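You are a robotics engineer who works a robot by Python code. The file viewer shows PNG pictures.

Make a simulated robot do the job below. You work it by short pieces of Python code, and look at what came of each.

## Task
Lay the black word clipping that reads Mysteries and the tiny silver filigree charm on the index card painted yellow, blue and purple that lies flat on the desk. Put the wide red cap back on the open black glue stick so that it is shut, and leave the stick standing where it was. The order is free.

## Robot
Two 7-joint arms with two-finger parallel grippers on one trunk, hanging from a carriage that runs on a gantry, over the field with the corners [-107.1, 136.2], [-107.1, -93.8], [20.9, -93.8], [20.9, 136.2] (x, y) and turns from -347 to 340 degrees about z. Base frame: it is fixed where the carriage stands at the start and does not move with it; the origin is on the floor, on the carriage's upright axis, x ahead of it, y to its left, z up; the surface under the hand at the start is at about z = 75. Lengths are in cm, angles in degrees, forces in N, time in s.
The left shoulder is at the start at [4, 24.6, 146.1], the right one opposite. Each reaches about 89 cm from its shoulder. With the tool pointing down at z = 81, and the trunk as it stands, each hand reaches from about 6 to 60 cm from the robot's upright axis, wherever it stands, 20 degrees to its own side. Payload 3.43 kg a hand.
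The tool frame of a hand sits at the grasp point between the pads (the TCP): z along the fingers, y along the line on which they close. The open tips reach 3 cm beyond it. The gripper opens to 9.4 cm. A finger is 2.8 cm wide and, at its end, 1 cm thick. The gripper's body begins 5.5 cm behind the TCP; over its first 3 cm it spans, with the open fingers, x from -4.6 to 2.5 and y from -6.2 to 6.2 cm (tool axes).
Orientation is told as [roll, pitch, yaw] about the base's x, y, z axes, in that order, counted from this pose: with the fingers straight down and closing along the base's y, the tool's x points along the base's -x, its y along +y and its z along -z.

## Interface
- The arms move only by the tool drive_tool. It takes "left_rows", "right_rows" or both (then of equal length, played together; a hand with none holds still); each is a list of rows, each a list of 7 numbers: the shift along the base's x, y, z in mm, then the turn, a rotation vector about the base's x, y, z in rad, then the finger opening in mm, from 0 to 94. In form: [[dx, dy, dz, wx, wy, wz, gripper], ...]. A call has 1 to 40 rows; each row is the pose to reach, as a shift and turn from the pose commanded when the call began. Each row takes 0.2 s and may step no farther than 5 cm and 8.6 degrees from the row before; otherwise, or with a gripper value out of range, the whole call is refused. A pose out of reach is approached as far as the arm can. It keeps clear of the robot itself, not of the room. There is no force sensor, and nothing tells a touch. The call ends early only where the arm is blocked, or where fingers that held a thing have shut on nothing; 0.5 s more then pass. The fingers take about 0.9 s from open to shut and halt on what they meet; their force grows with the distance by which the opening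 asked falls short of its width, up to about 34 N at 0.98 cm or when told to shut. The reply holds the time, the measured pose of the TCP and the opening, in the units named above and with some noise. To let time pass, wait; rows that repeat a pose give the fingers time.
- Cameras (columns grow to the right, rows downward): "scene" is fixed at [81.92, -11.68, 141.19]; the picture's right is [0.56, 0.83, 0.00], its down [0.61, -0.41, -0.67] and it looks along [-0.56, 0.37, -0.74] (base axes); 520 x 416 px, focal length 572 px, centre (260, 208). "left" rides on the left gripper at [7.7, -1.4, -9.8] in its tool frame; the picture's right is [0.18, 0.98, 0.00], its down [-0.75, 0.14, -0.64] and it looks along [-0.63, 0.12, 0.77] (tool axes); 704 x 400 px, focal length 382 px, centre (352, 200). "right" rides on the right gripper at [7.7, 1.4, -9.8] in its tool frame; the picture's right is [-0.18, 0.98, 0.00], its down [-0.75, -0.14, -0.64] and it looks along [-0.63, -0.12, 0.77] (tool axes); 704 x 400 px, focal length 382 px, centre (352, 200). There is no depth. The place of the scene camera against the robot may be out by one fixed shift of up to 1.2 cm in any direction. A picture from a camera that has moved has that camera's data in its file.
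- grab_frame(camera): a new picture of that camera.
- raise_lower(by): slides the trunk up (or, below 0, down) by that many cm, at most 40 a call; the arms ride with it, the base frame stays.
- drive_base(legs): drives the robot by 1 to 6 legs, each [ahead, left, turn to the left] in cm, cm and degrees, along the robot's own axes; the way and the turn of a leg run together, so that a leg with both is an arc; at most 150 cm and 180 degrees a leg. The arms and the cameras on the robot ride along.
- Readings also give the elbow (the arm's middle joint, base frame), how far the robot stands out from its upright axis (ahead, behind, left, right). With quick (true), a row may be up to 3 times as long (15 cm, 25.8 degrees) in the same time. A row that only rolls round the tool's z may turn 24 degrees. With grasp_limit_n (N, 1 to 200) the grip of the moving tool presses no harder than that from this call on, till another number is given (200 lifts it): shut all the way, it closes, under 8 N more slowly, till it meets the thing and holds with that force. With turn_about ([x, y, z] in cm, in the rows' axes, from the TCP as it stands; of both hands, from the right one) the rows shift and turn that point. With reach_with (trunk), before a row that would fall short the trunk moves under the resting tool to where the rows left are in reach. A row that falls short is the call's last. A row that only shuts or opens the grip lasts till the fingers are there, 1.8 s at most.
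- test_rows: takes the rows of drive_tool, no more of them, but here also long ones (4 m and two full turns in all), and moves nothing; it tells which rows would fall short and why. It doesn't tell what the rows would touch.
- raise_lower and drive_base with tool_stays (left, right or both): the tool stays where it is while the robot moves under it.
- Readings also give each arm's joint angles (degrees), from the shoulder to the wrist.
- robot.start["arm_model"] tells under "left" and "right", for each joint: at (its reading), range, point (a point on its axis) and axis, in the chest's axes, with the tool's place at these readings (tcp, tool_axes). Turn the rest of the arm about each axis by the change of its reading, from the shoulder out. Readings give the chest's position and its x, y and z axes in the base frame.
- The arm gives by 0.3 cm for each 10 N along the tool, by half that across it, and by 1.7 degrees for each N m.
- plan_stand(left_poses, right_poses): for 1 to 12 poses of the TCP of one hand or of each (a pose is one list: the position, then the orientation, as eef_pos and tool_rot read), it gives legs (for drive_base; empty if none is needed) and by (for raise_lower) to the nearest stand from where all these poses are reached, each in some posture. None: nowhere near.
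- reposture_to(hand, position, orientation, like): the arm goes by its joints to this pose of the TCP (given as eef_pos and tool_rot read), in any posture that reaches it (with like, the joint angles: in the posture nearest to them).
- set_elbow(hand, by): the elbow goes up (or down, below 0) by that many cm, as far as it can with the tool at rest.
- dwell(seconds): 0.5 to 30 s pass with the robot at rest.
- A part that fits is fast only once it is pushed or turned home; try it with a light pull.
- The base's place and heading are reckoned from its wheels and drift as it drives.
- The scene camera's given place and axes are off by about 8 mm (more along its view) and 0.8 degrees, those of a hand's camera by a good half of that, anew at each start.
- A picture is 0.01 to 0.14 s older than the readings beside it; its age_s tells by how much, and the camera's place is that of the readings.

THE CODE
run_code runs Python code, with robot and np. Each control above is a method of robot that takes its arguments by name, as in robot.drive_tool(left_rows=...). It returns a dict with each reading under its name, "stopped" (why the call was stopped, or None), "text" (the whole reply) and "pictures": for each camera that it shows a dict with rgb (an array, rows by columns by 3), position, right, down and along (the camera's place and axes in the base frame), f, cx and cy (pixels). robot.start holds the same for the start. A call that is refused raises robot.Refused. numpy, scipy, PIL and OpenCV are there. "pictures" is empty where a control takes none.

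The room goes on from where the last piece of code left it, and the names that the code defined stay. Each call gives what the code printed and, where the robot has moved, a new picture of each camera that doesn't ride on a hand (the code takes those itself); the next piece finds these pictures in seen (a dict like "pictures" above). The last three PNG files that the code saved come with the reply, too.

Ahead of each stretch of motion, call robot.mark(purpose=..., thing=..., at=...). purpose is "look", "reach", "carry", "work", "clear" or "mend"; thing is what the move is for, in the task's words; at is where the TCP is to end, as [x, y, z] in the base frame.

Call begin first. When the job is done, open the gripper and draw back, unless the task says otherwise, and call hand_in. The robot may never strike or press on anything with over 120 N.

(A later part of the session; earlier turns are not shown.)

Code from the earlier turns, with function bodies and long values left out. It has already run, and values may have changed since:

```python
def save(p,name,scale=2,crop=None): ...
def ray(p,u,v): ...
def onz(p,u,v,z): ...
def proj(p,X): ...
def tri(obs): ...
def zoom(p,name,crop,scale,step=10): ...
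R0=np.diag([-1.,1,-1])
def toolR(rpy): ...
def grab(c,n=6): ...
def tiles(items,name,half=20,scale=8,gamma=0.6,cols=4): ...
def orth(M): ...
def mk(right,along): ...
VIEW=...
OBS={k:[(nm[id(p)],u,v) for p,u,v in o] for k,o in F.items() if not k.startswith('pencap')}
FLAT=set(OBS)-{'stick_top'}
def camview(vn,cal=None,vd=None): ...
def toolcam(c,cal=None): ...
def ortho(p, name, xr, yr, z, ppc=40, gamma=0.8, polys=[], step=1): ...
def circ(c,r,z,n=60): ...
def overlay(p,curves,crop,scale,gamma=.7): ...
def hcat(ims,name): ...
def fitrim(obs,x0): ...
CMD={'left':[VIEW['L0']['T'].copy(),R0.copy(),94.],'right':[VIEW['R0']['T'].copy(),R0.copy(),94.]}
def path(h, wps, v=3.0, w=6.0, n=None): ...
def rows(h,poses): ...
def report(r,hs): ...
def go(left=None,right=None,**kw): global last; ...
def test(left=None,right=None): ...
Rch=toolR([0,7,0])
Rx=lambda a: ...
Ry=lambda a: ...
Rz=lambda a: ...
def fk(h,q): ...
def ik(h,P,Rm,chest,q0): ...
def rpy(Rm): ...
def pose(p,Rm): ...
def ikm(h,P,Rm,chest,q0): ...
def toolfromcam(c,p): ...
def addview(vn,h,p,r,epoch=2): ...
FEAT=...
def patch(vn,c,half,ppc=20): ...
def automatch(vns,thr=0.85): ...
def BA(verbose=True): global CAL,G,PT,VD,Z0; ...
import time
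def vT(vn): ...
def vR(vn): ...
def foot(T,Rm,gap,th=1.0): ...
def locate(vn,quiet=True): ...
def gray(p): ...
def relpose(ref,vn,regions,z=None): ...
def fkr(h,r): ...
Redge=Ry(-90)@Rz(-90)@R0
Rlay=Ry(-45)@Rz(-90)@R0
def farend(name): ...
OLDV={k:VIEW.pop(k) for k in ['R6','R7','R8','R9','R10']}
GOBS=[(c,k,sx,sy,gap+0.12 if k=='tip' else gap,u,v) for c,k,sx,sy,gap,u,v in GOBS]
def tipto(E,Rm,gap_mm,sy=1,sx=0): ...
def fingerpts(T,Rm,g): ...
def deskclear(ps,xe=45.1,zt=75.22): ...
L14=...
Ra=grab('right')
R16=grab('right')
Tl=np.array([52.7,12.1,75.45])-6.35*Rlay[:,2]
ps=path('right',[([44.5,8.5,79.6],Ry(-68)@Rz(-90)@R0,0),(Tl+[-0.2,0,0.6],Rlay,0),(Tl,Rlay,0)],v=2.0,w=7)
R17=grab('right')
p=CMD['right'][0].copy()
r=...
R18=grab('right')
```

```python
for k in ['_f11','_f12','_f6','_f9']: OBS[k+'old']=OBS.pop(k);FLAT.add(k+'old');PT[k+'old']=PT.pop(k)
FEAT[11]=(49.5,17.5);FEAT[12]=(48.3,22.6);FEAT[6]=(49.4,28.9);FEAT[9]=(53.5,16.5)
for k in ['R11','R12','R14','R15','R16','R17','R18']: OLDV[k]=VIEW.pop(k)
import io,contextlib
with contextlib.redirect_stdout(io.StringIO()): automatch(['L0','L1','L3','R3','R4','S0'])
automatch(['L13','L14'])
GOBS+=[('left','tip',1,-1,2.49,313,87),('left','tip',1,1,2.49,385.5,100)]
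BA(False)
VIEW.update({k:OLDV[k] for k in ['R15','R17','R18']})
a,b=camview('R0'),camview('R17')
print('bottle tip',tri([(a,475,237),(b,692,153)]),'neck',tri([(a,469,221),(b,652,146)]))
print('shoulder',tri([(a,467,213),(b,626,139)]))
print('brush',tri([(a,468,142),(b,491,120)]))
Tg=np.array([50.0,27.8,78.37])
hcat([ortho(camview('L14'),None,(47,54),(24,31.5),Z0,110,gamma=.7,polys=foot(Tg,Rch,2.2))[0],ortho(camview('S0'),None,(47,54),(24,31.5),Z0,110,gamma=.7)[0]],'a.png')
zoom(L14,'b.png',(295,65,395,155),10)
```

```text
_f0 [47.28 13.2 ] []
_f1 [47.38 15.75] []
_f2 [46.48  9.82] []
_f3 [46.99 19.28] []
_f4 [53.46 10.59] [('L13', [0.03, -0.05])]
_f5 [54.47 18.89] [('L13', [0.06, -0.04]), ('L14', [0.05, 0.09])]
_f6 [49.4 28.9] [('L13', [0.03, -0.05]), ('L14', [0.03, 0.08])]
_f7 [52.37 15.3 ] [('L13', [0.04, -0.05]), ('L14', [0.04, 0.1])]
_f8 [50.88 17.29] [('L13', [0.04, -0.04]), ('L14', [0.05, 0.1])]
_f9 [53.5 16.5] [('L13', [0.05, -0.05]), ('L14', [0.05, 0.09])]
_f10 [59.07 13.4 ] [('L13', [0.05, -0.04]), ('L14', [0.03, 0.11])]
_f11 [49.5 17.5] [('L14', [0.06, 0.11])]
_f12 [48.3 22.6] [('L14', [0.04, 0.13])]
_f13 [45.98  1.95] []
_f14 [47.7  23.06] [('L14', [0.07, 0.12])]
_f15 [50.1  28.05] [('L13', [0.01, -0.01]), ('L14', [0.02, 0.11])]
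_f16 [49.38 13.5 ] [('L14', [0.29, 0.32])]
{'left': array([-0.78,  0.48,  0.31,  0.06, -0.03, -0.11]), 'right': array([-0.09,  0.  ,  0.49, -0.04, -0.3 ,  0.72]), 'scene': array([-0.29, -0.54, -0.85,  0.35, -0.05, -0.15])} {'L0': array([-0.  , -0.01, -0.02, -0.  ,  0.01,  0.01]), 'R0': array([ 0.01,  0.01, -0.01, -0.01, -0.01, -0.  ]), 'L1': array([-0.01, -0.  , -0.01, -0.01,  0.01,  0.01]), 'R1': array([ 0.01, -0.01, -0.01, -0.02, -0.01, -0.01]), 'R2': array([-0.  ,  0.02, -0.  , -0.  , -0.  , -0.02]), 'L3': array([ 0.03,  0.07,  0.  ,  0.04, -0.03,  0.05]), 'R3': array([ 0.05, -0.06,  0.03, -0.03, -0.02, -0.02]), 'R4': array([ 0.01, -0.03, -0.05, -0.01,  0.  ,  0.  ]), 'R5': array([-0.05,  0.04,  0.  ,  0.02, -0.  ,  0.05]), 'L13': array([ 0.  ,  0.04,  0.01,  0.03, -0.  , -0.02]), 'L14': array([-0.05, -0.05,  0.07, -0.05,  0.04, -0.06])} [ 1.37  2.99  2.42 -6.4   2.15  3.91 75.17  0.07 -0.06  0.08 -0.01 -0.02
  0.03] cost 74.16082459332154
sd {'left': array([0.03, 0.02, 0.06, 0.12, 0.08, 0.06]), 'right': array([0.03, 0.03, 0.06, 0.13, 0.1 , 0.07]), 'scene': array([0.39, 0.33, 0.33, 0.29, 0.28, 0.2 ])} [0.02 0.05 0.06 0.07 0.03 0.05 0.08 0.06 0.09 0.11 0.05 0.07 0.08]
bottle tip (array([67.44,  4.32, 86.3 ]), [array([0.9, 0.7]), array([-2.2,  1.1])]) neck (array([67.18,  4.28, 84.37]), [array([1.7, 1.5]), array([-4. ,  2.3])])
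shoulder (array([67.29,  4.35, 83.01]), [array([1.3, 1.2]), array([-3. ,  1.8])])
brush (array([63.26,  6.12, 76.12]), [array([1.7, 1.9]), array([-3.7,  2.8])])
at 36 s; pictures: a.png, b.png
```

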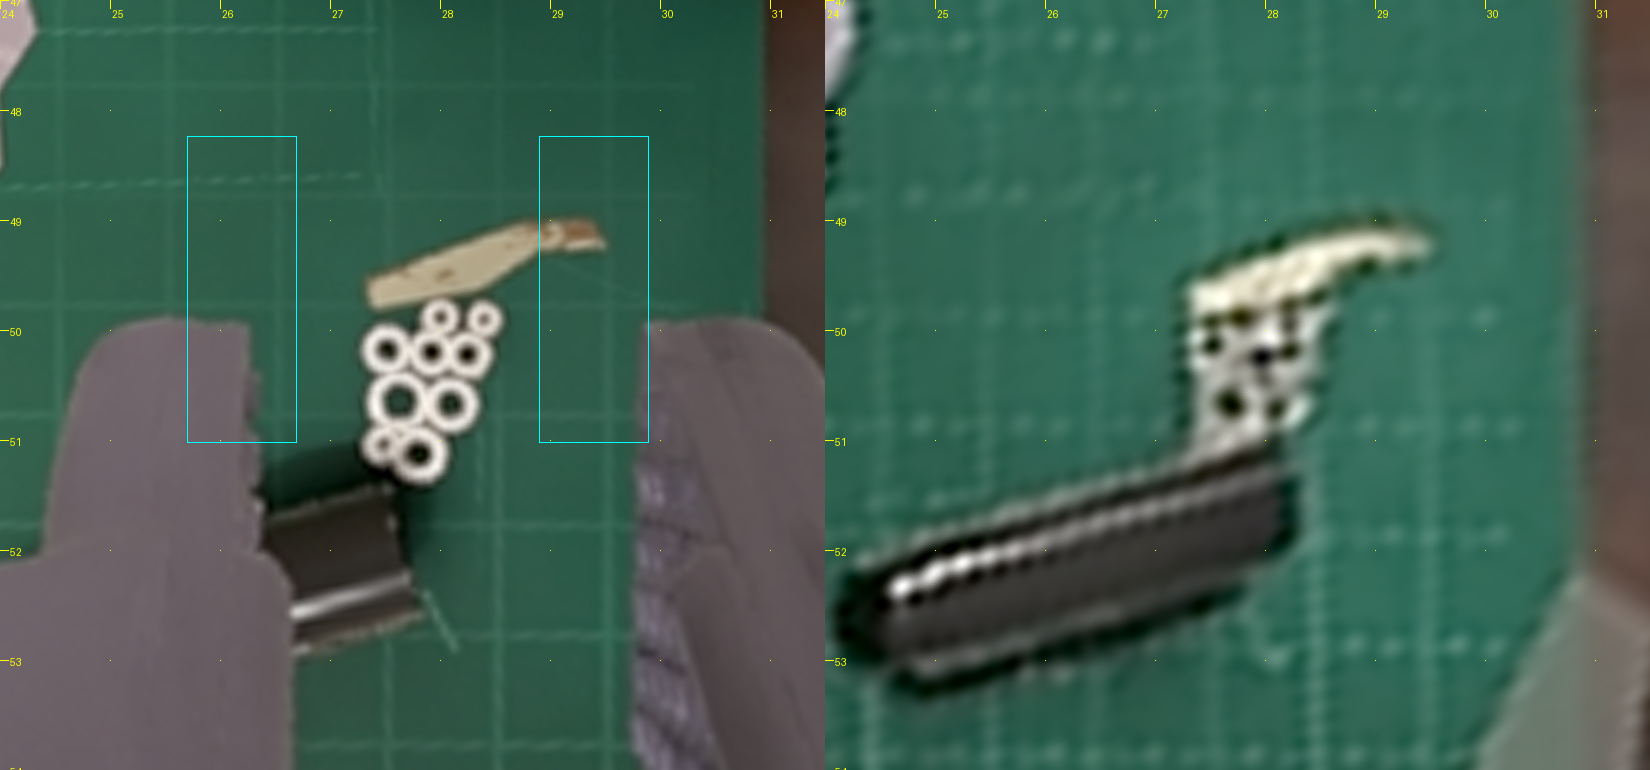

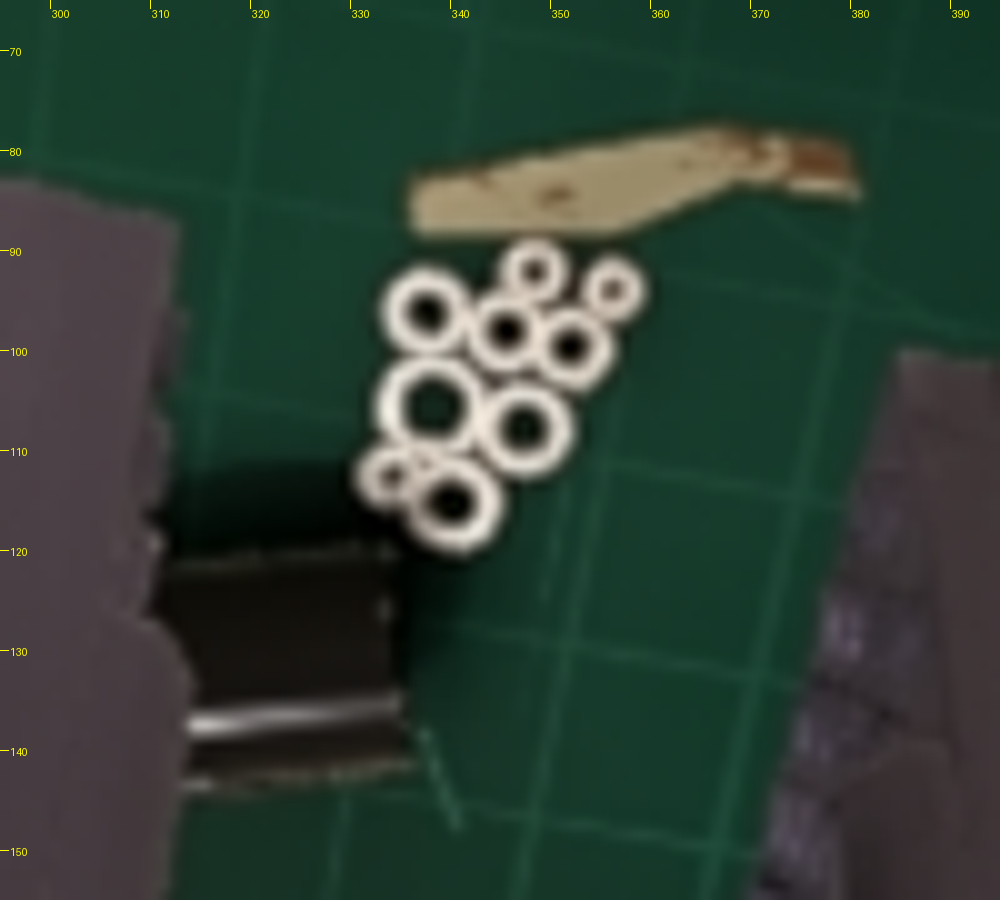

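```python
OBS['_f16']=[o for o in OBS['_f16'] if o[0]!='L14'];OBS['_f16old']=OBS.pop('_f16');FLAT.add('_f16old');FEAT[16]=(52,18.6)
for k in ['R15','R17','R18']: VIEW.pop(k)
BA(False)
VIEW.update({k:OLDV[k] for k in ['R17','R18']})
Sc,Lc,Rc=camview('S0'),camview('L0'),camview('R0');R17c=camview('R17')
rim=[(Sc,275.2,385.5),(Sc,303.8,386),(Sc,289,372.6),(Sc,290,399),(Lc,34.3,154),(Lc,47,145.5),(Lc,60,149),(Lc,43,169),(Rc,467.7,119),(Rc,480,130),(Rc,481,102)]
cap,e=fitrim(rim,[59,7,78,1.7]);print(cap,e,PT['stick_top'])
cc=[circ(cap,cap[3],cap[2]),circ(cap,cap[3],Z0)]
hcat([overlay(camview('R17'),cc,(410,95,510,190),7),overlay(camview('R18'),cc,(440,85,540,180),7)],'a.png')
for k in ['R17','R18']: VIEW.pop(k)
Rch2=Rz(-15)@Ry(2.5)@R0
for (x,z) in ((50,92),(46,92),(48,97)):
  for pl,pr in ((0,90),(-25,65),(-45,45),(-65,25)):
    A=Ry(pl)@Rx(-90)@R0;B=Ry(pr)@Rx(90)@R0;C=Rz(-45)@R0
    print(x,z,pl,pr,end=' ')
    l0=(CMD['left'][0],Rch,24)
    test(left=[l0]*4+[([49.7,27.8,78.3],Rch2,22),([50,16.5,78.4],Rch2,22),([50,18,83],Rch2,22),([x,22,z],A,50),([x,15.5,z],A,50)],
         right=[([56,7.5,85],C,50),([58.85,7.1,79.3],C,50),([58,7,85],C,50)]+[([x,2,z],B,33)]*4+[([x,10.5,z],B,33)]*2)
```

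```text
{'left': array([-0.76,  0.48,  0.32, -0.04, -0.03, -0.12]), 'right': array([-0.07, -0.01,  0.5 , -0.14, -0.25,  0.73]), 'scene': array([-0.22, -0.42, -0.69,  0.29, -0.14, -0.07])} {'L0': array([-0.  , -0.01, -0.02,  0.  ,  0.01,  0.01]), 'R0': array([ 0.01,  0.01, -0.  , -0.  , -0.01, -0.  ]), 'L1': array([-0.02, -0.01, -0.  , -0.01,  0.02, -0.02]), 'R1': array([ 0.  , -0.01, -0.01, -0.02,  0.  , -0.01]), 'R2': array([ 0.01,  0.02,  0.01,  0.01, -0.01, -0.02]), 'L3': array([ 0.02,  0.06,  0.01,  0.04, -0.02,  0.02]), 'R3': array([ 0.04, -0.07,  0.04, -0.02, -0.02, -0.02]), 'R4': array([ 0.01, -0.02, -0.05, -0.01,  0.01, -0.  ]), 'R5': array([-0.04,  0.05,  0.01,  0.03,  0.  ,  0.04]), 'L13': array([-0.  ,  0.04, -0.  ,  0.04,  0.  , -0.01]), 'L14': array([-0.03, -0.06,  0.02, -0.02,  0.01, -0.01])} [ 1.38  2.99  2.45 -6.4   2.14  3.91 75.19  0.05 -0.06  0.06 -0.03 -0.
 -0.  ] cost 38.225916460244406
sd {'left': array([0.03, 0.02, 0.06, 0.12, 0.08, 0.05]), 'right': array([0.03, 0.03, 0.06, 0.13, 0.1 , 0.06]), 'scene': array([0.38, 0.33, 0.32, 0.29, 0.28, 0.2 ])} [0.02 0.05 0.06 0.07 0.03 0.05 0.08 0.06 0.09 0.11 0.05 0.07 0.08]
[58.88  7.07 78.19  1.63] [ 0.01  0.02 -0.04 -0.01 -0.03 -0.01  0.04  0.08 -0.01 -0.05  0.  ] [59.29 17.73 84.13]
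50 92 0 90 left hand would fall short: row 8, 9 (row 8: the arm would meet the robot's body; short by 5.9 cm and 55.0 degrees; another posture of the arm reaches the last pose; with reach_with the robot looks for a place from which the rows are in reach)
right hand would fall short: row 4, 5, 6, 7, 8, 9 (row 4: the arm would meet the robot's body; short by 7.7 cm and 68.0 degrees; another posture of the arm reaches the last pose; with reach_with the robot looks for a place from which the rows are in reach)
50 92 -25 65 left hand would fall short: row 8, 9 (row 8: the arm would meet the robot's body; short by 7.7 cm and 73.0 degrees; another posture of the arm reaches the last pose; with reach_with the robot looks for a place from which the rows are in reach)
right hand would fall short: row 4, 5, 6, 7, 8, 9 (row 4: the arm would meet the robot's body; short by 9.3 cm and 76.0 degrees; another posture of the arm reaches the last pose; with reach_with the robot looks for a place from which the rows are in reach)
50 92 -45 45 left hand would fall short: row 8, 9 (row 8: the arm would meet the robot's body; short by 7.7 cm and 75.0 degrees; another posture of the arm reaches the last pose; with reach_with the robot looks for a place from which the rows are in reach)
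right hand would fall short: row 4, 5, 6, 7, 8, 9 (row 4: the arm would meet the robot's body; short by 9.5 cm and 76.0 degrees; another posture of the arm reaches the last pose; with reach_with the robot looks for a place from which the rows are in reach)
50 92 -65 25 left hand would fall short: row 8, 9 (row 8: the arm would meet the robot's body; short by 8.1 cm and 85.0 degrees; another posture of the arm reaches the last pose; with reach_with the robot looks for a place from which the rows are in reach)
right hand would fall short: row 4, 5, 6, 7, 8, 9 (row 4: the arm would meet the robot's body; short by 9.7 cm and 79.0 degrees; another posture of the arm reaches the last pose; with reach_with the robot looks for a place from which the rows are in reach)
46 92 0 90 left hand would fall short: row 8, 9 (row 8: the arm would meet the robot's body; short by 6.3 cm and 54.0 degrees; another posture of the arm reaches the last pose; with reach_with the robot looks for a place from which the rows are in reach)
right hand would fall short: row 4, 5, 6, 7, 8, 9 (row 4: the arm would meet the robot's body; short by 9.8 cm and 68.0 degrees; another posture of the arm reaches the last pose; with reach_with the robot looks for a place from which the rows are in reach)
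46 92 -25 65 left hand would fall short: row 8, 9 (row 8: the arm would meet the robot's body; short by 8.3 cm and 73.0 degrees; another posture of the arm reaches the last pose; with reach_with the robot looks for a place from which the rows are in reach)
right hand would fall short: row 4, 5, 6, 7, 8, 9 (row 4: the arm would meet the robot's body; short by 11.5 cm and 75.0 degrees; another posture of the arm reaches the last pose; with reach_with the robot looks for a place from which the rows are in reach)
46 92 -45 45 left hand would fall short: row 8, 9 (row 8: the arm would meet the robot's body; short by 8.8 cm and 80.0 degrees; another posture of the arm reaches the last pose; with reach_with the robot looks for a place from which the rows are in reach)
right hand would fall short: row 4, 5, 6, 7, 8, 9 (row 4: the arm would meet the robot's body; short by 11.2 cm and 71.0 degrees; another posture of the arm reaches the last pose; with reach_with the robot looks for a place from which the rows are in reach)
46 92 -65 25 left hand would fall short: row 8, 9 (row 8: the arm would meet the robot's body; short by 8.7 cm and 84.0 degrees; another posture of the arm reaches the last pose; with reach_with the robot looks for a place from which the rows are in reach)
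right hand would fall short: row 4, 5, 6, 7, 8, 9 (row 4: the arm would meet the robot's body; short by 12.1 cm and 79.0 degrees; another posture of the arm reaches the last pose; with reach_with the robot looks for a place from which the rows are in reach)
48 97 0 90 left hand would fall short: row 8, 9 (row 8: the arm would meet the robot's body; short by 10.6 cm and 66.0 degrees; another posture of the arm reaches the last pose; with reach_with the robot looks for a place from which the rows are in reach)
right hand would fall short: row 4, 5, 6, 7, 8, 9 (row 4: the arm would meet the robot's body; short by 10.4 cm and 65.0 degrees; another posture of the arm reaches the last pose; with reach_with the robot looks for a place from which the rows are in reach)
48 97 -25 65 left hand would fall short: row 8, 9 (row 8: the arm would meet the robot's body; short by 11.5 cm and 72.0 degrees; another posture of the arm reaches the last pose; with reach_with the robot looks for a place from which the rows are in reach)
right hand would fall short: row 4, 5, 6, 7, 8, 9 (row 4: the arm would meet the robot's body; short by 12.2 cm and 71.0 degrees; another posture of the arm reaches the last pose; with reach_with the robot looks for a place from which the rows are in reach)
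48 97 -45 45 left hand would fall short: row 8, 9 (row 8: the arm would meet the robot's body; short by 12.2 cm and 80.0 degrees; another posture of the arm reaches the last pose; with reach_with the robot looks for a place from which the rows are in reach)
right hand would fall short: row 4, 5, 6, 7, 8, 9 (row 4: the arm would meet the robot's body; short by 11.8 cm and 68.0 degrees; another posture of the arm reaches the last pose; with reach_with the robot looks for a place from which the rows are in reach)
48 97 -65 25 left hand would fall short: row 8, 9 (row 8: the arm would meet the robot's body; short by 12.0 cm and 84.0 degrees; another posture of the arm reaches the last pose; with reach_with the robot looks for a place from which the rows are in reach)
right hand would fall short: row 4, 5, 6, 7, 8, 9 (row 4: the arm would meet the robot's body; short by 13.2 cm and 77.0 degrees; another posture of the arm reaches the last pose; with reach_with the robot looks for a place from which the rows are in reach)
at 36 s; pictures: scene, a.png
```

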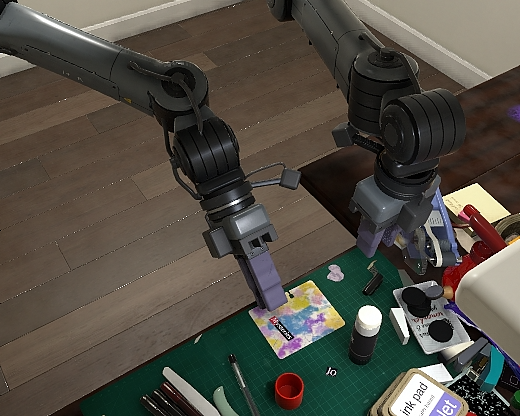

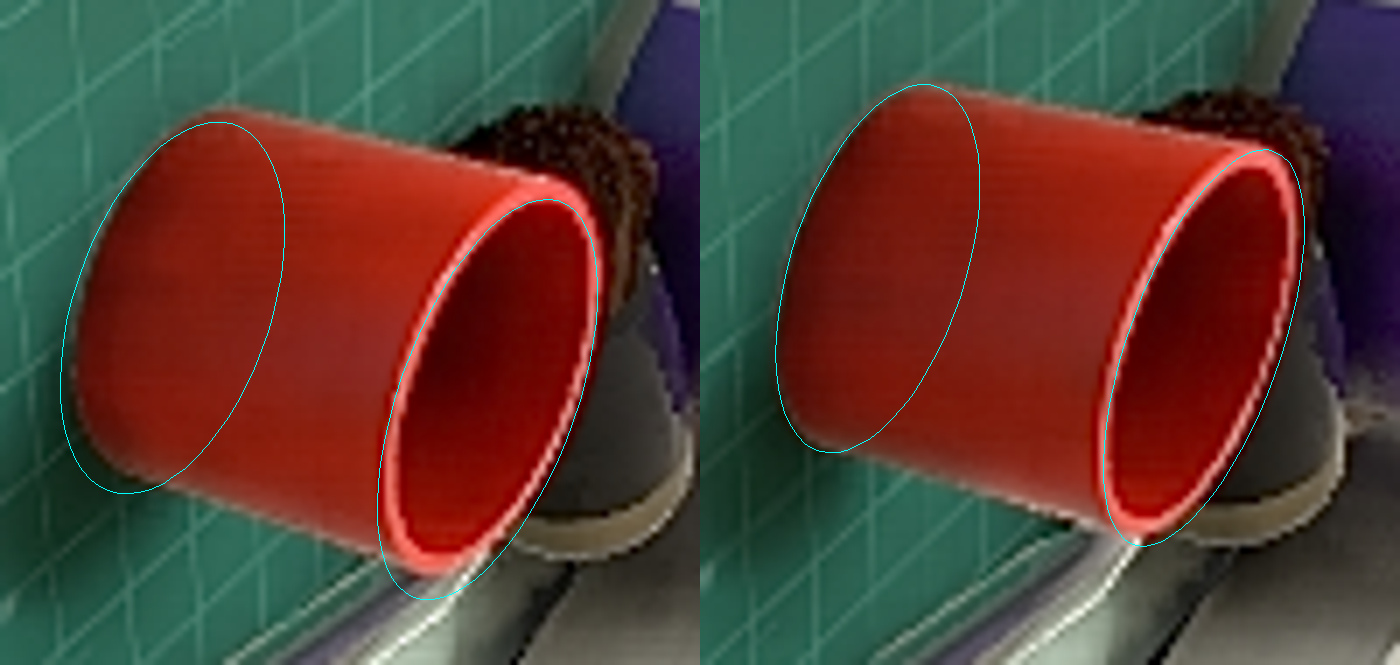

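```python
def zyz(a,b,c): return Rz(a)@Ry(-b)@Rz(c)@R0
for dz in (0,6,11):
 dd=np.array([0,0,-dz])
 for (x,z) in ((52,92),(50,96)):
  for pl,pr in ((-25,65),(-45,45),(-90,0)):
    A=Ry(pl)@Rx(-90)@R0;B=Ry(pr)@Rx(90)@R0;C=Rz(-45)@R0
    print(dz,x,z,pl,pr,end=' ')
    l0=(dd+CMD['left'][0],Rch,24); Am=zyz(-45,35,45+(pl+45)/2)
    test(left=[l0]*5+[(dd+[49.7,27.8,78.3],Rch2,22),(dd+[50,16.5,78.4],Rch2,22),(dd+[50,17,81],Rch2,22),(dd+[51,19,86],Am,22),(dd+[x,21,z],A,50),(dd+[x,15.5,z],A,50),(dd+[x,15.5,z],A,50),(dd+[x+2,18,z],Am,50),(dd+[59.3,17.7,90],Rz(-15)@R0,50),(dd+[59.3,17.7,85],Rz(-15)@R0,50)],
         right=[(dd+[56,7.5,84],C,50),(dd+[58.85,7.1,79.3],C,50),(dd+[58,7,82],C,50),(dd+[55,4,86],zyz(45,35,-90-(pr-45)/2),50)]+[(dd+[x,2,z],B,33)]*5+[(dd+[x,10.5,z],B,33)]*2+[(dd+[x-4,-2,z],B,50)]*4)
```

```text
0 52 92 -25 65 every row is in reach
0 52 92 -45 45 every row is in reach
0 52 92 -90 0 every row is in reach
0 50 96 -25 65 every row is in reach
0 50 96 -45 45 every row is in reach
0 50 96 -90 0 every row is in reach
6 52 92 -25 65 every row is in reach
6 52 92 -45 45 every row is in reach
6 52 92 -90 0 every row is in reach
6 50 96 -25 65 every row is in reach
6 50 96 -45 45 every row is in reach
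6 50 96 -90 0 every row is in reach
11 52 92 -25 65 every row is in reach
11 52 92 -45 45 every row is in reach
11 52 92 -90 0 every row is in reach
11 50 96 -25 65 every row is in reach
11 50 96 -45 45 every row is in reach
11 50 96 -90 0 every row is in reach
at 36 s; pictures: scene
```

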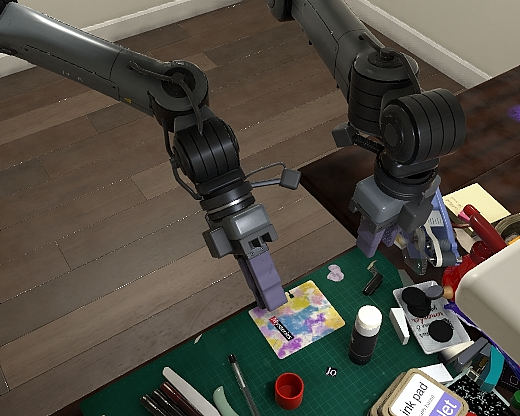

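```python
C=Rz(-45)@R0
cp=np.array([58.83,7.1])
ps=path('right',[([47,11.7,81],Ry(-38)@Rz(-85)@R0,25),([55.5,8.3,83.3],Ry(-8)@Rz(-53)@R0,48),([*cp,82.3],C,48),([*cp,79.8],C,48)],v=2.2,w=7.5)
print(len(ps),deskclear(ps));print([np.round(T,1).tolist() for T,_,_ in ps]);test(right=ps)
def cylclear(ps,c,rad,ztop):
    return np.round([np.min(np.maximum(np.linalg.norm(fingerpts(*p)[:,:2]-c[:2],axis=1)-rad,fingerpts(*p)[:,2]-ztop)) for p in ps],2)
print(cylclear(ps,cp,1.65,78.2))
assert cylclear(ps,cp,1.65,78.2).min()>0.6
robot.mark(purpose='reach',thing='wide red cap',at=[*cp.tolist(),79.8])
r=go(right=ps);r19=r
time.sleep(.3)
R19=grab('right');addview('R19','right',R19,r)
overlay(camview('R19'),[circ(cp,1.63,78.19),circ(cp,1.63,Z0)],(0,0,704,400),2).save('a.png')
```

```text
14 [0.8  1.35 1.98 2.48 2.97 3.43 3.85 4.22 4.54 4.59 4.11 3.   1.95 1.58]
[[46.3, 12.1, 79.5], [46.5, 11.9, 80.2], [47.0, 11.7, 81.0], [48.0, 11.3, 81.7], [49.1, 10.8, 82.2], [50.5, 10.2, 82.6], [51.9, 9.7, 83.0], [53.5, 9.1, 83.2], [55.1, 8.4, 83.3], [57.2, 7.7, 83.1], [58.8, 7.1, 82.4], [58.8, 7.1, 81.2], [58.8, 7.1, 80.2], [58.8, 7.1, 79.8]]
every row is in reach
[8.11 7.75 7.07 6.01 4.78 3.46 2.7  2.56 2.45 1.75 1.14 0.75 0.75 0.75]
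right cmd [58.83  7.1  79.8 ] read [58.92, 7.01, 79.64] diff [ 0.09 -0.09 -0.16] rot [0.1, 0.0, -45.3] roterr [ 0.07 -0.07 -0.3 ] gap 4.71 joints [9.3, -8.2, -32.3, 76.6, 57.1, -87.8, 21.4]
t 39.1 stopped None chest [16.06, 12.62, 135.1]
R19 cam-derived [58.92  7.07 79.64] [  0.12  -0.12 -45.25] read [58.92, 7.01, 79.64] [0.1, 0.0, -45.3]
at 39 s; pictures: scene, a.png
```

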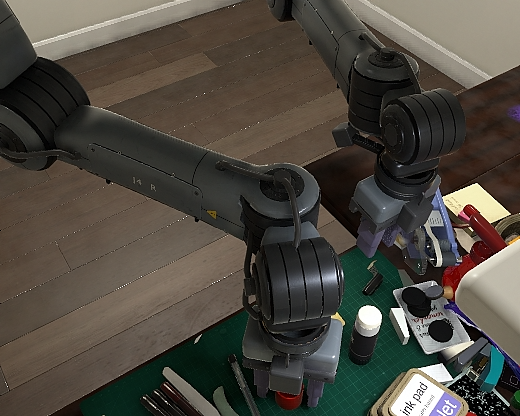

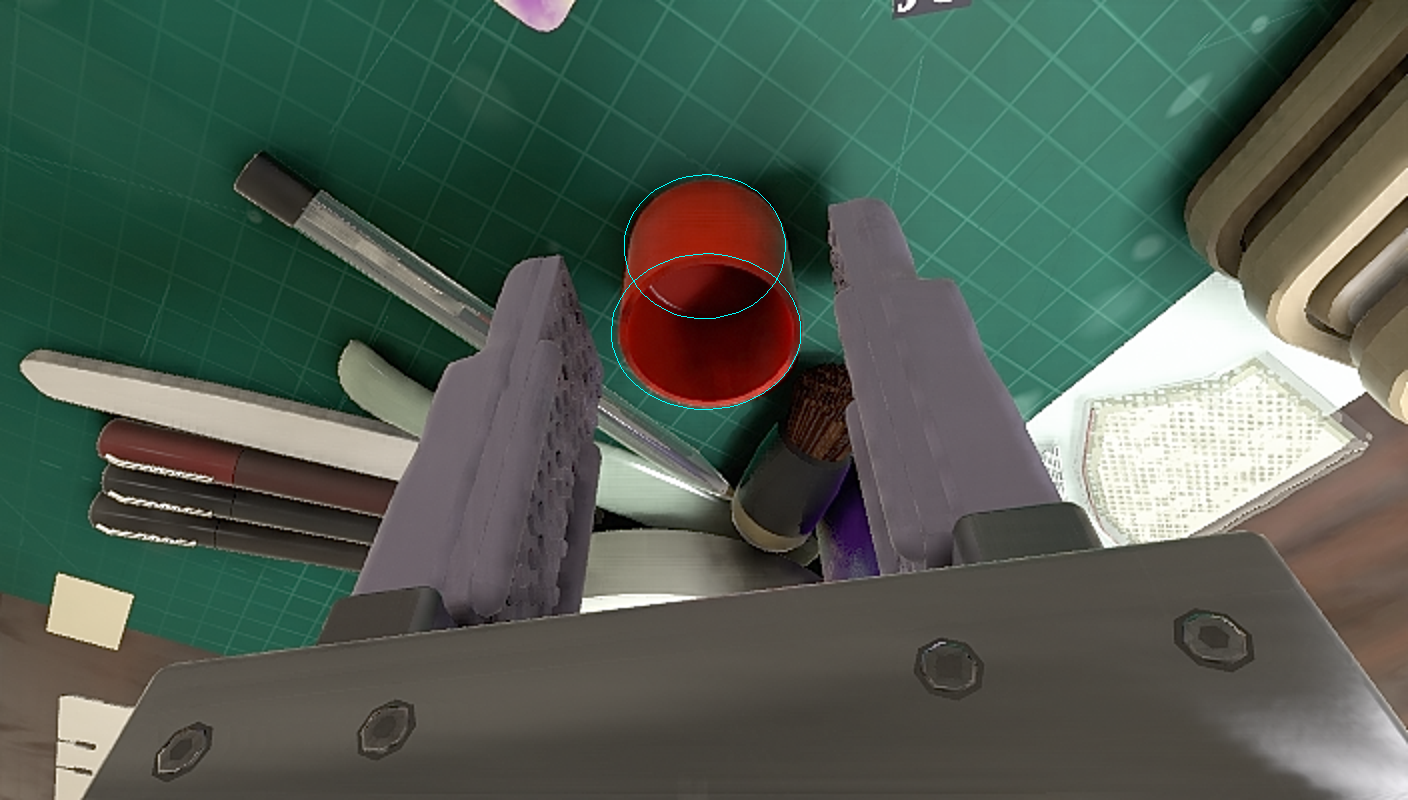

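```python
B=Ry(65)@Rx(90)@R0;A=Ry(-25)@Rx(-90)@R0
p=CMD['right'][0].copy()
r=go(right=[(p,C,0)],grasp_limit_n=12)
assert 2.8<r['right_finger_gap']<3.4
ps=path('right',[([58.4,7,82.2],C,0),([55,4.5,87],zyz(45,35,-100),0),([50,2,95],B,0)],v=2.5,w=7.5)
test(right=ps)
robot.mark(purpose='carry',thing='wide red cap',at=[50,2,95])
r=go(right=ps);r20=r
time.sleep(.3)
R20=grab('right');addview('R20','right',R20,r);save(R20,'a.png',2)
```

```text
right cmd [58.83  7.1  79.8 ] read [58.93, 7.01, 79.63] diff [ 0.1  -0.09 -0.17] rot [0.1, 0.0, -45.3] roterr [ 0.07 -0.07 -0.3 ] gap 3.24 joints [9.3, -8.2, -32.2, 76.7, 57.0, -87.7, 21.4]
t 40.8 stopped None chest [16.07, 12.62, 135.1]
every row is in reach
right cmd [50.  2. 95.] read [50.13, 2.08, 95.03] diff [0.13 0.08 0.03] rot [90.4, 65.0, 0.2] roterr [ 0.17  0.   -0.16] gap 3.23 joints [-0.3, 33.0, -18.1, 91.2, -70.8, 32.9, 156.2]
t 47.6 stopped None chest [16.13, 12.63, 135.08]
R20 cam-derived [50.21  1.92 94.81] [90.33 64.97  0.01] read [50.13, 2.08, 95.03] [90.4, 65.0, 0.2]
at 48 s; pictures: scene, a.png
```

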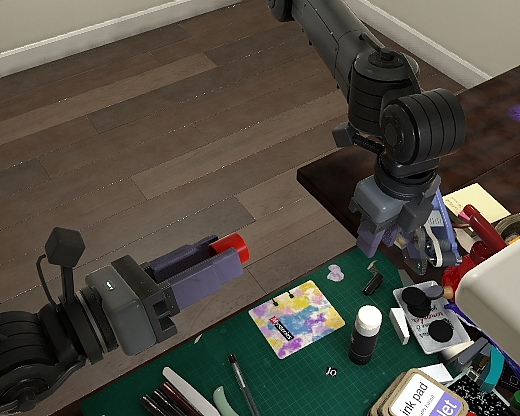

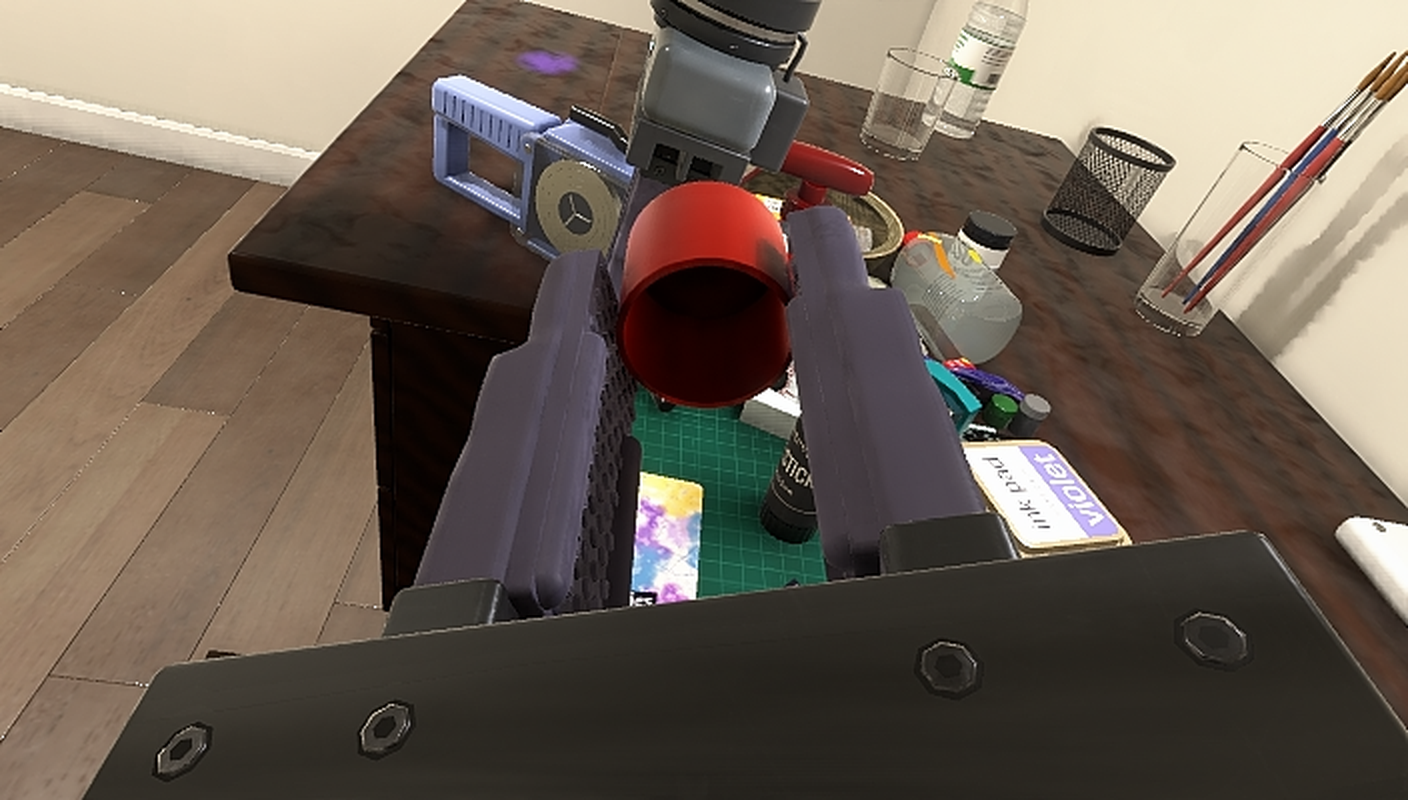

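```python
for k in ['R19','R20']: OLDV[k]=VIEW.pop(k)
Tg=tipto([50.98,27.68,75.2],Rch2,0,sy=0,sx=-1);print(Tg)
robot.mark(purpose='reach',thing='tiny silver filigree charm',at=Tg.tolist())
ps=path('left',[(Tg+[-0.1,0,1.8],Rch2,20),(Tg+[-0.05,0,0.45],Rch2,20)],n=6)
ps.append((Tg+[-0.05,0,0.35],Rch2,20))
r=go(left=ps);r21=r;print(fkr('left',r))
time.sleep(.3)
L21=grab('left');addview('L21','left',L21,r);locate('L21');print(L21['age_s'])
ortho(camview('L21'),'a.png',(47,54),(24,31.5),Z0,110,gamma=.7,polys=foot(vT('L21'),vR('L21'),r['left_finger_gap']))
save(L21,'b.png',2)
```

```text
[49.76 28.01 78.26]
left cmd [49.71 28.01 78.61] read [49.54, 28.0, 78.52] diff [-0.17 -0.01 -0.09] rot [0.1, 2.5, -14.9] roterr [ 0.1  -0.03  0.1 ] gap 2.05 joints [-11.8, 3.7, -17.2, 101.3, 0.3, -91.6, 2.4]
t 49.3 stopped None chest [16.15, 12.64, 135.08]
[49.611, 27.909, 78.584]
L21 cam-derived [49.59 27.97 78.53] [  0.05   2.58 -14.79] read [49.54, 28.0, 78.52] [0.1, 2.5, -14.9]
L21 n 9 T [49.611, 28.042, 78.528] rpy [  0.13   2.59 -14.73] res 5.397715206665879
0.109
at 49 s; pictures: scene, a.png, b.png
```

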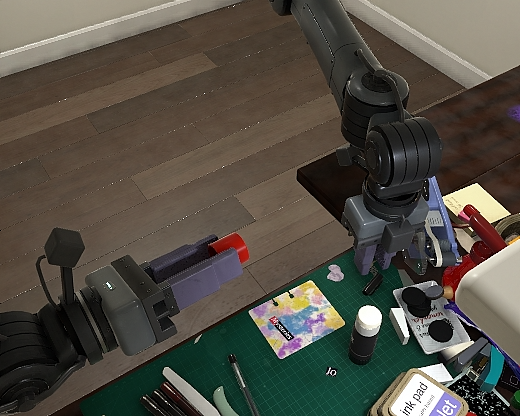

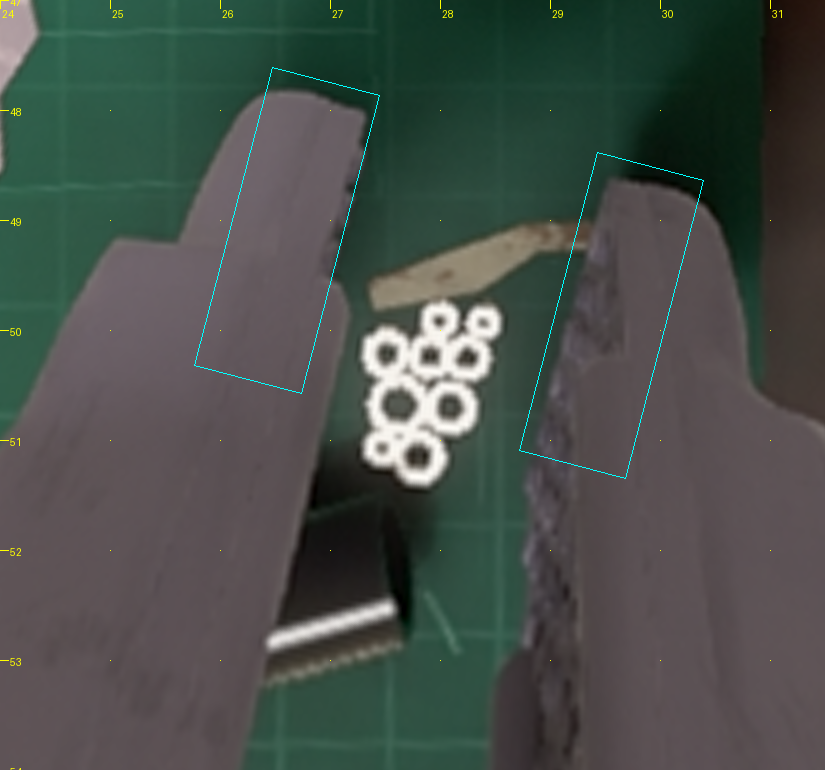

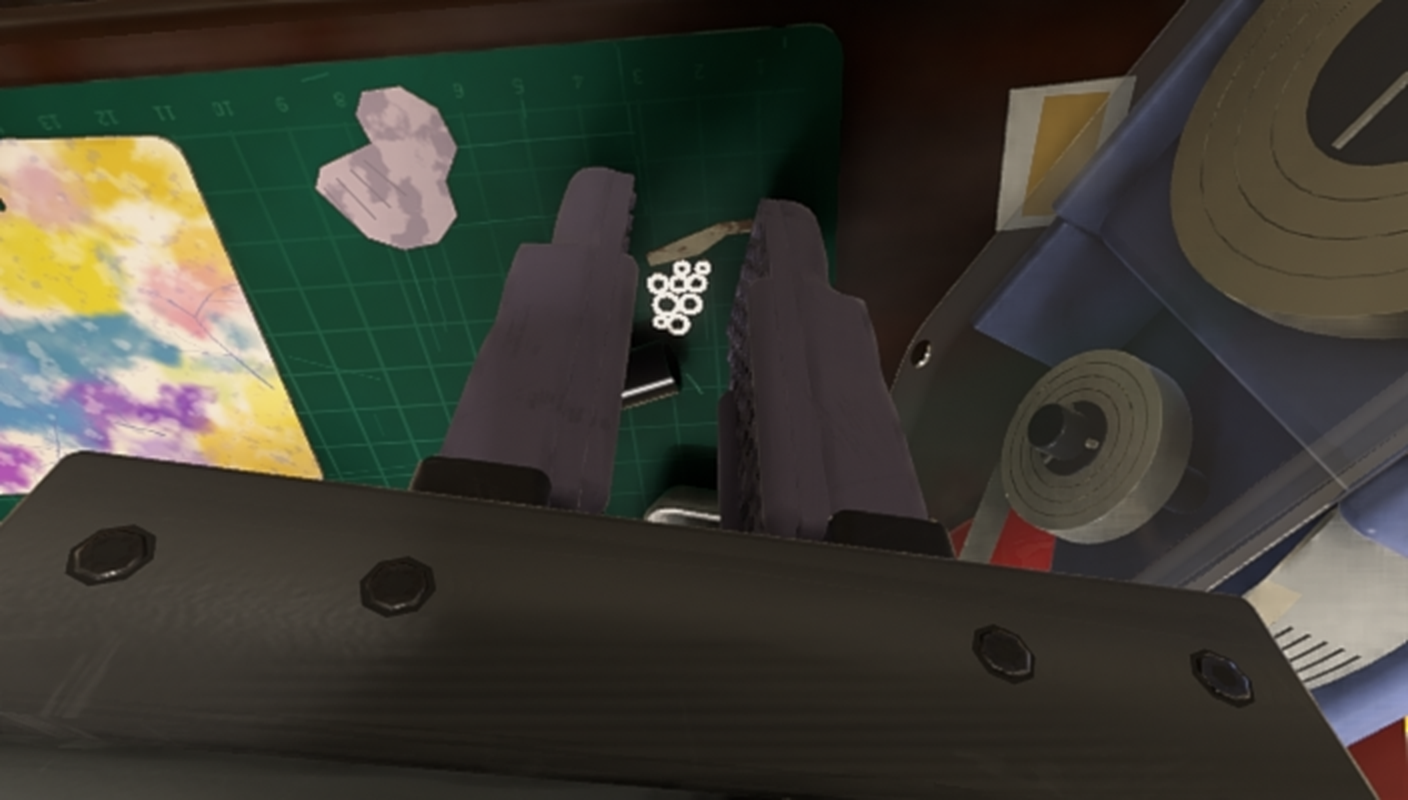

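```python
p=CMD['left'][0].copy()
r=go(left=[(p+[0.1,0,-0.22],Rch2,20),(p+[0.13,0,-0.32],Rch2,20),(p+[0.13,0,-0.34],Rch2,20)]);r22=r;print(fkr('left',r))
time.sleep(.3)
REGL=[(10,30,250,220),(170,20,400,75)]
L22=grab('left');addview('L22','left',L22,r);relpose('L21','L22',REGL);print(L22['age_s'],vT('L22')-vT('L21'))
ortho(camview('L22'),'a.png',(47,54),(24,31.5),Z0,110,gamma=.7,polys=foot(vT('L22'),vR('L22'),r['left_finger_gap']))
```

```text
left cmd [49.84 28.01 78.27] read [49.66, 27.99, 78.17] diff [-0.18 -0.02 -0.1 ] rot [0.0, 2.6, -14.7] roterr [0.03 0.1  0.3 ] gap 2.05 joints [-11.5, 3.5, -17.0, 100.6, 0.2, -91.1, 2.3]
t 49.9 stopped None chest [16.13, 12.66, 135.09]
[49.847, 27.899, 78.334]
L22 cam-derived [49.73 27.98 78.32] [  0.06   2.53 -14.7 ] read [49.66, 27.99, 78.17] [0.0, 2.6, -14.7]
L22 n 197 T [49.795, 28.027, 78.257] rpy [  0.12   2.53 -14.68] med 0.06552065717903588
0.125 [ 0.18 -0.01 -0.27]
at 50 s; pictures: scene, a.png
```

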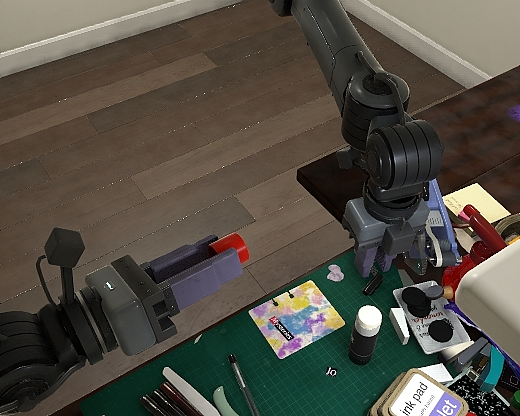

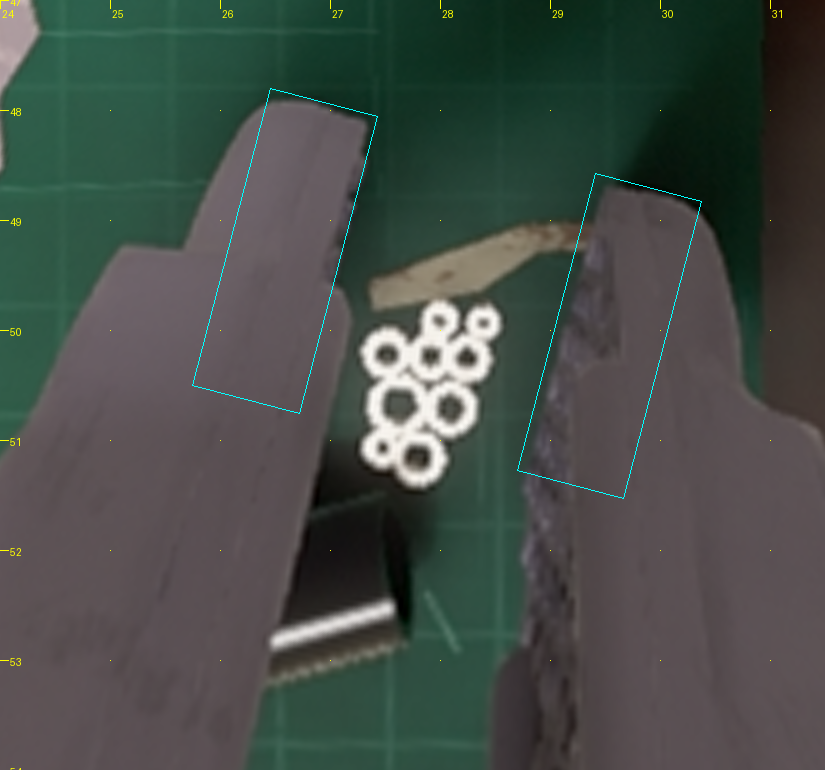

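```python
p=CMD['left'][0].copy()
r=go(left=[(p+[0,0,0.01],Rch2,0)],grasp_limit_n=4);r23=r;print(fkr('left',r))
time.sleep(.3)
L23=grab('left');addview('L23','left',L23,r);relpose('L21','L23',REGL);print(L23['age_s'],vT('L23')-vT('L21'))
ortho(camview('L23'),'a.png',(47,54),(24,31.5),Z0,110,gamma=.7)
```

```text
left cmd [49.84 28.01 78.28] read [49.71, 28.17, 78.37] diff [-0.13  0.16  0.09] rot [0.0, 2.2, -14.8] roterr [-0.08 -0.29  0.2 ] gap 1.01 joints [-11.9, 3.5, -16.9, 100.9, 0.2, -90.7, 2.2]
t 51.4 stopped None chest [16.15, 12.65, 135.08]
[49.714, 27.895, 78.306]
L23 cam-derived [49.75 27.94 78.27] [  0.04   2.16 -14.84] read [49.71, 28.17, 78.37] [0.0, 2.2, -14.8]
L23 n 197 T [49.763, 27.997, 78.238] rpy [ -0.01   2.17 -14.74] med 0.05129041916904953
0.122 [ 0.15 -0.05 -0.29]
at 51 s; pictures: scene, a.png
```

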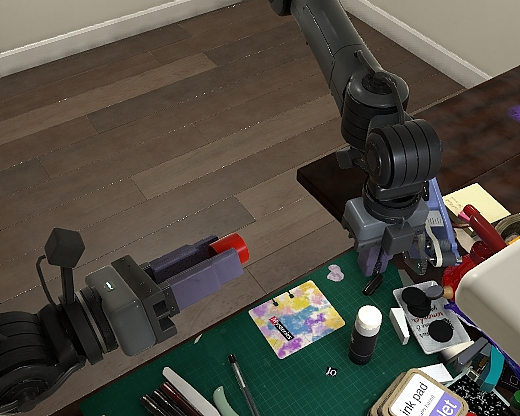

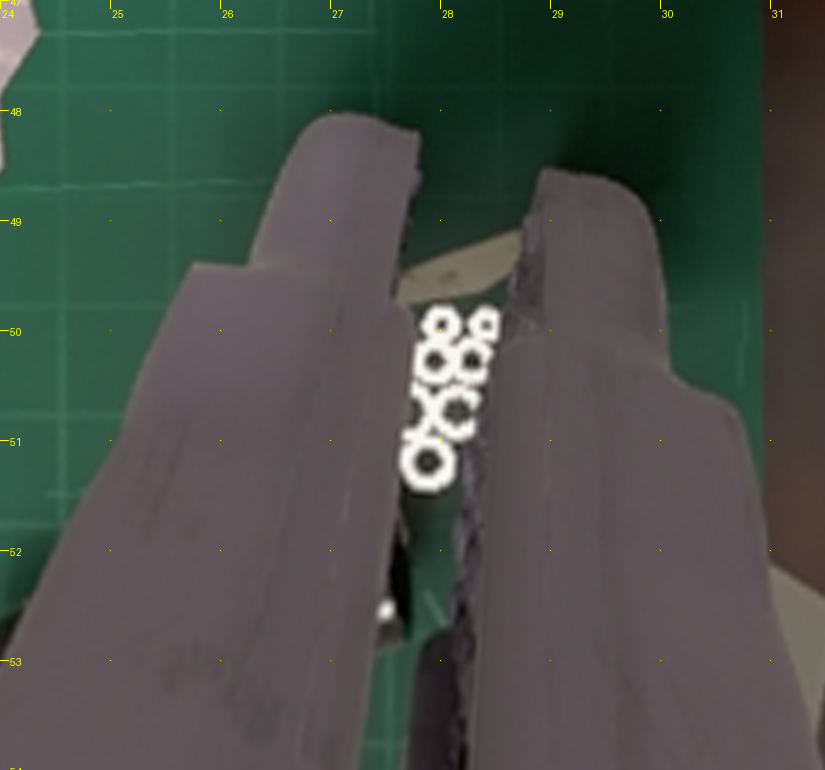

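```python
p=CMD['left'][0].copy()
robot.mark(purpose='carry',thing='tiny silver filigree charm',at=[50.2,16.0,78.35])
r=go(left=[(p+[-0.03,0,0.25],Rch2,0),(p+[-0.1,0,0.85],Rch2,0),(p+[-0.25,-0.3,1.4],Rch2,0)]);r24=r;print(fkr('left',r))
time.sleep(.3)
L24=grab('left');zoom(L24,'a.png',(270,50,430,210),6)
```

```text
left cmd [49.59 27.71 79.68] read [49.39, 27.76, 79.69] diff [-0.2   0.05  0.01] rot [0.0, 2.3, -14.8] roterr [-0.05 -0.19  0.2 ] gap 1.01 joints [-12.3, 3.8, -17.5, 103.5, 0.4, -93.0, 2.7]
t 52.5 stopped None chest [16.14, 12.64, 135.08]
[49.427, 27.674, 79.686]
at 52 s; pictures: scene, a.png
```

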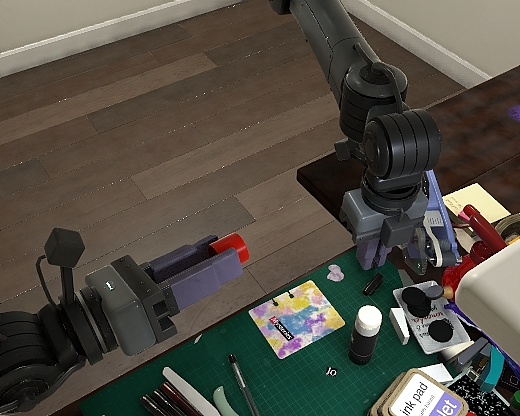

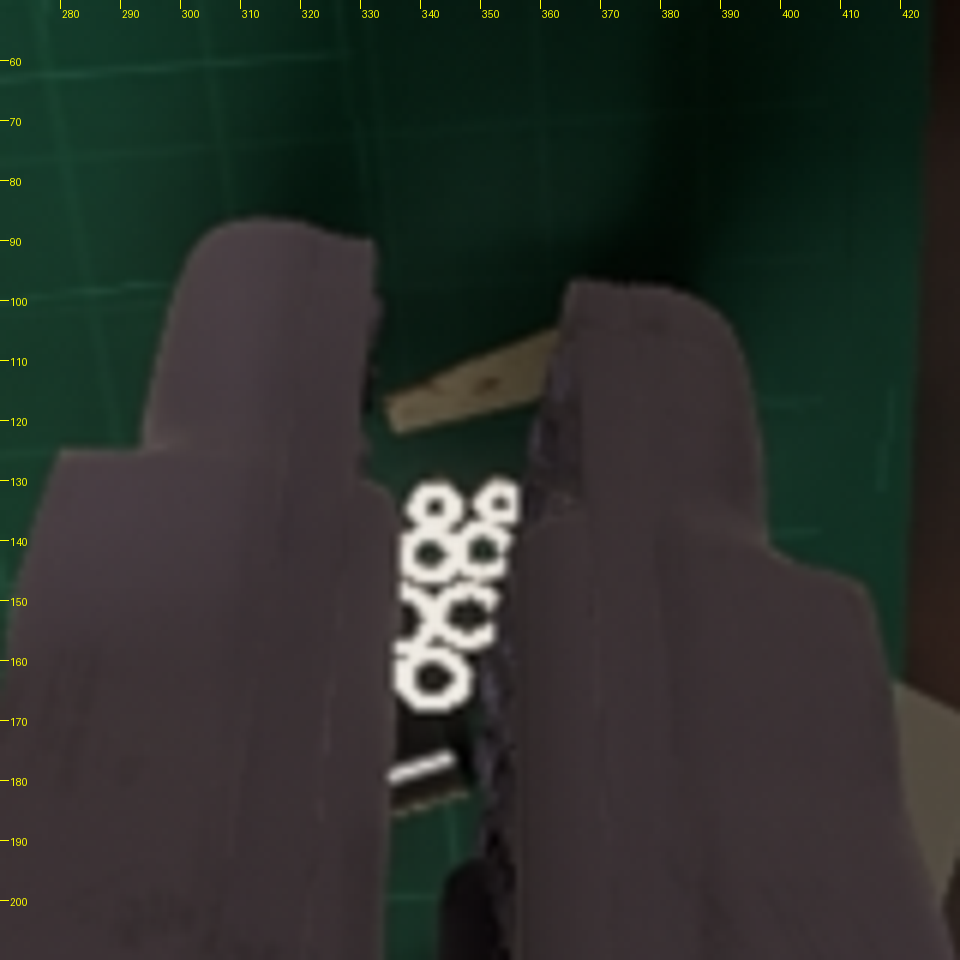

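```python
ps=path('left',[([49.6,25.5,80.0],Rch2,0),([50.1,17.4,79.6],Rch2,0),([50.2,16.2,78.9],Rch2,0)],v=1.8)
ps+=[(np.array([50.2,16.2,78.6]),Rch2,0),(np.array([50.2,16.2,78.5]),Rch2,0)]
test(left=ps)
r=go(left=ps);r25=r;print(fkr('left',r))
time.sleep(.3)
L25=grab('left');addview('L25','left',L25,r);locate('L25');save(L25,'a.png',2)
```

```text
every row is in reach
left cmd [50.2 16.2 78.5] read [50.01, 16.19, 78.49] diff [-0.19 -0.01 -0.01] rot [0.0, 2.3, -14.8] roterr [-0.05 -0.19  0.2 ] gap 1.01 joints [-2.9, 1.1, -35.0, 92.2, 4.5, -91.4, 15.6]
t 55.1 stopped None chest [16.13, 12.65, 135.08]
[50.0, 16.06, 78.5]
L25 cam-derived [50.01 15.97 78.45] [ -0.1    2.36 -14.73] read [50.01, 16.19, 78.49] [0.0, 2.3, -14.8]
L25 n 6 T [50.058, 16.171, 78.49] rpy [  0.01   2.33 -14.82] res 0.7159287645536097
at 55 s; pictures: scene, a.png
```

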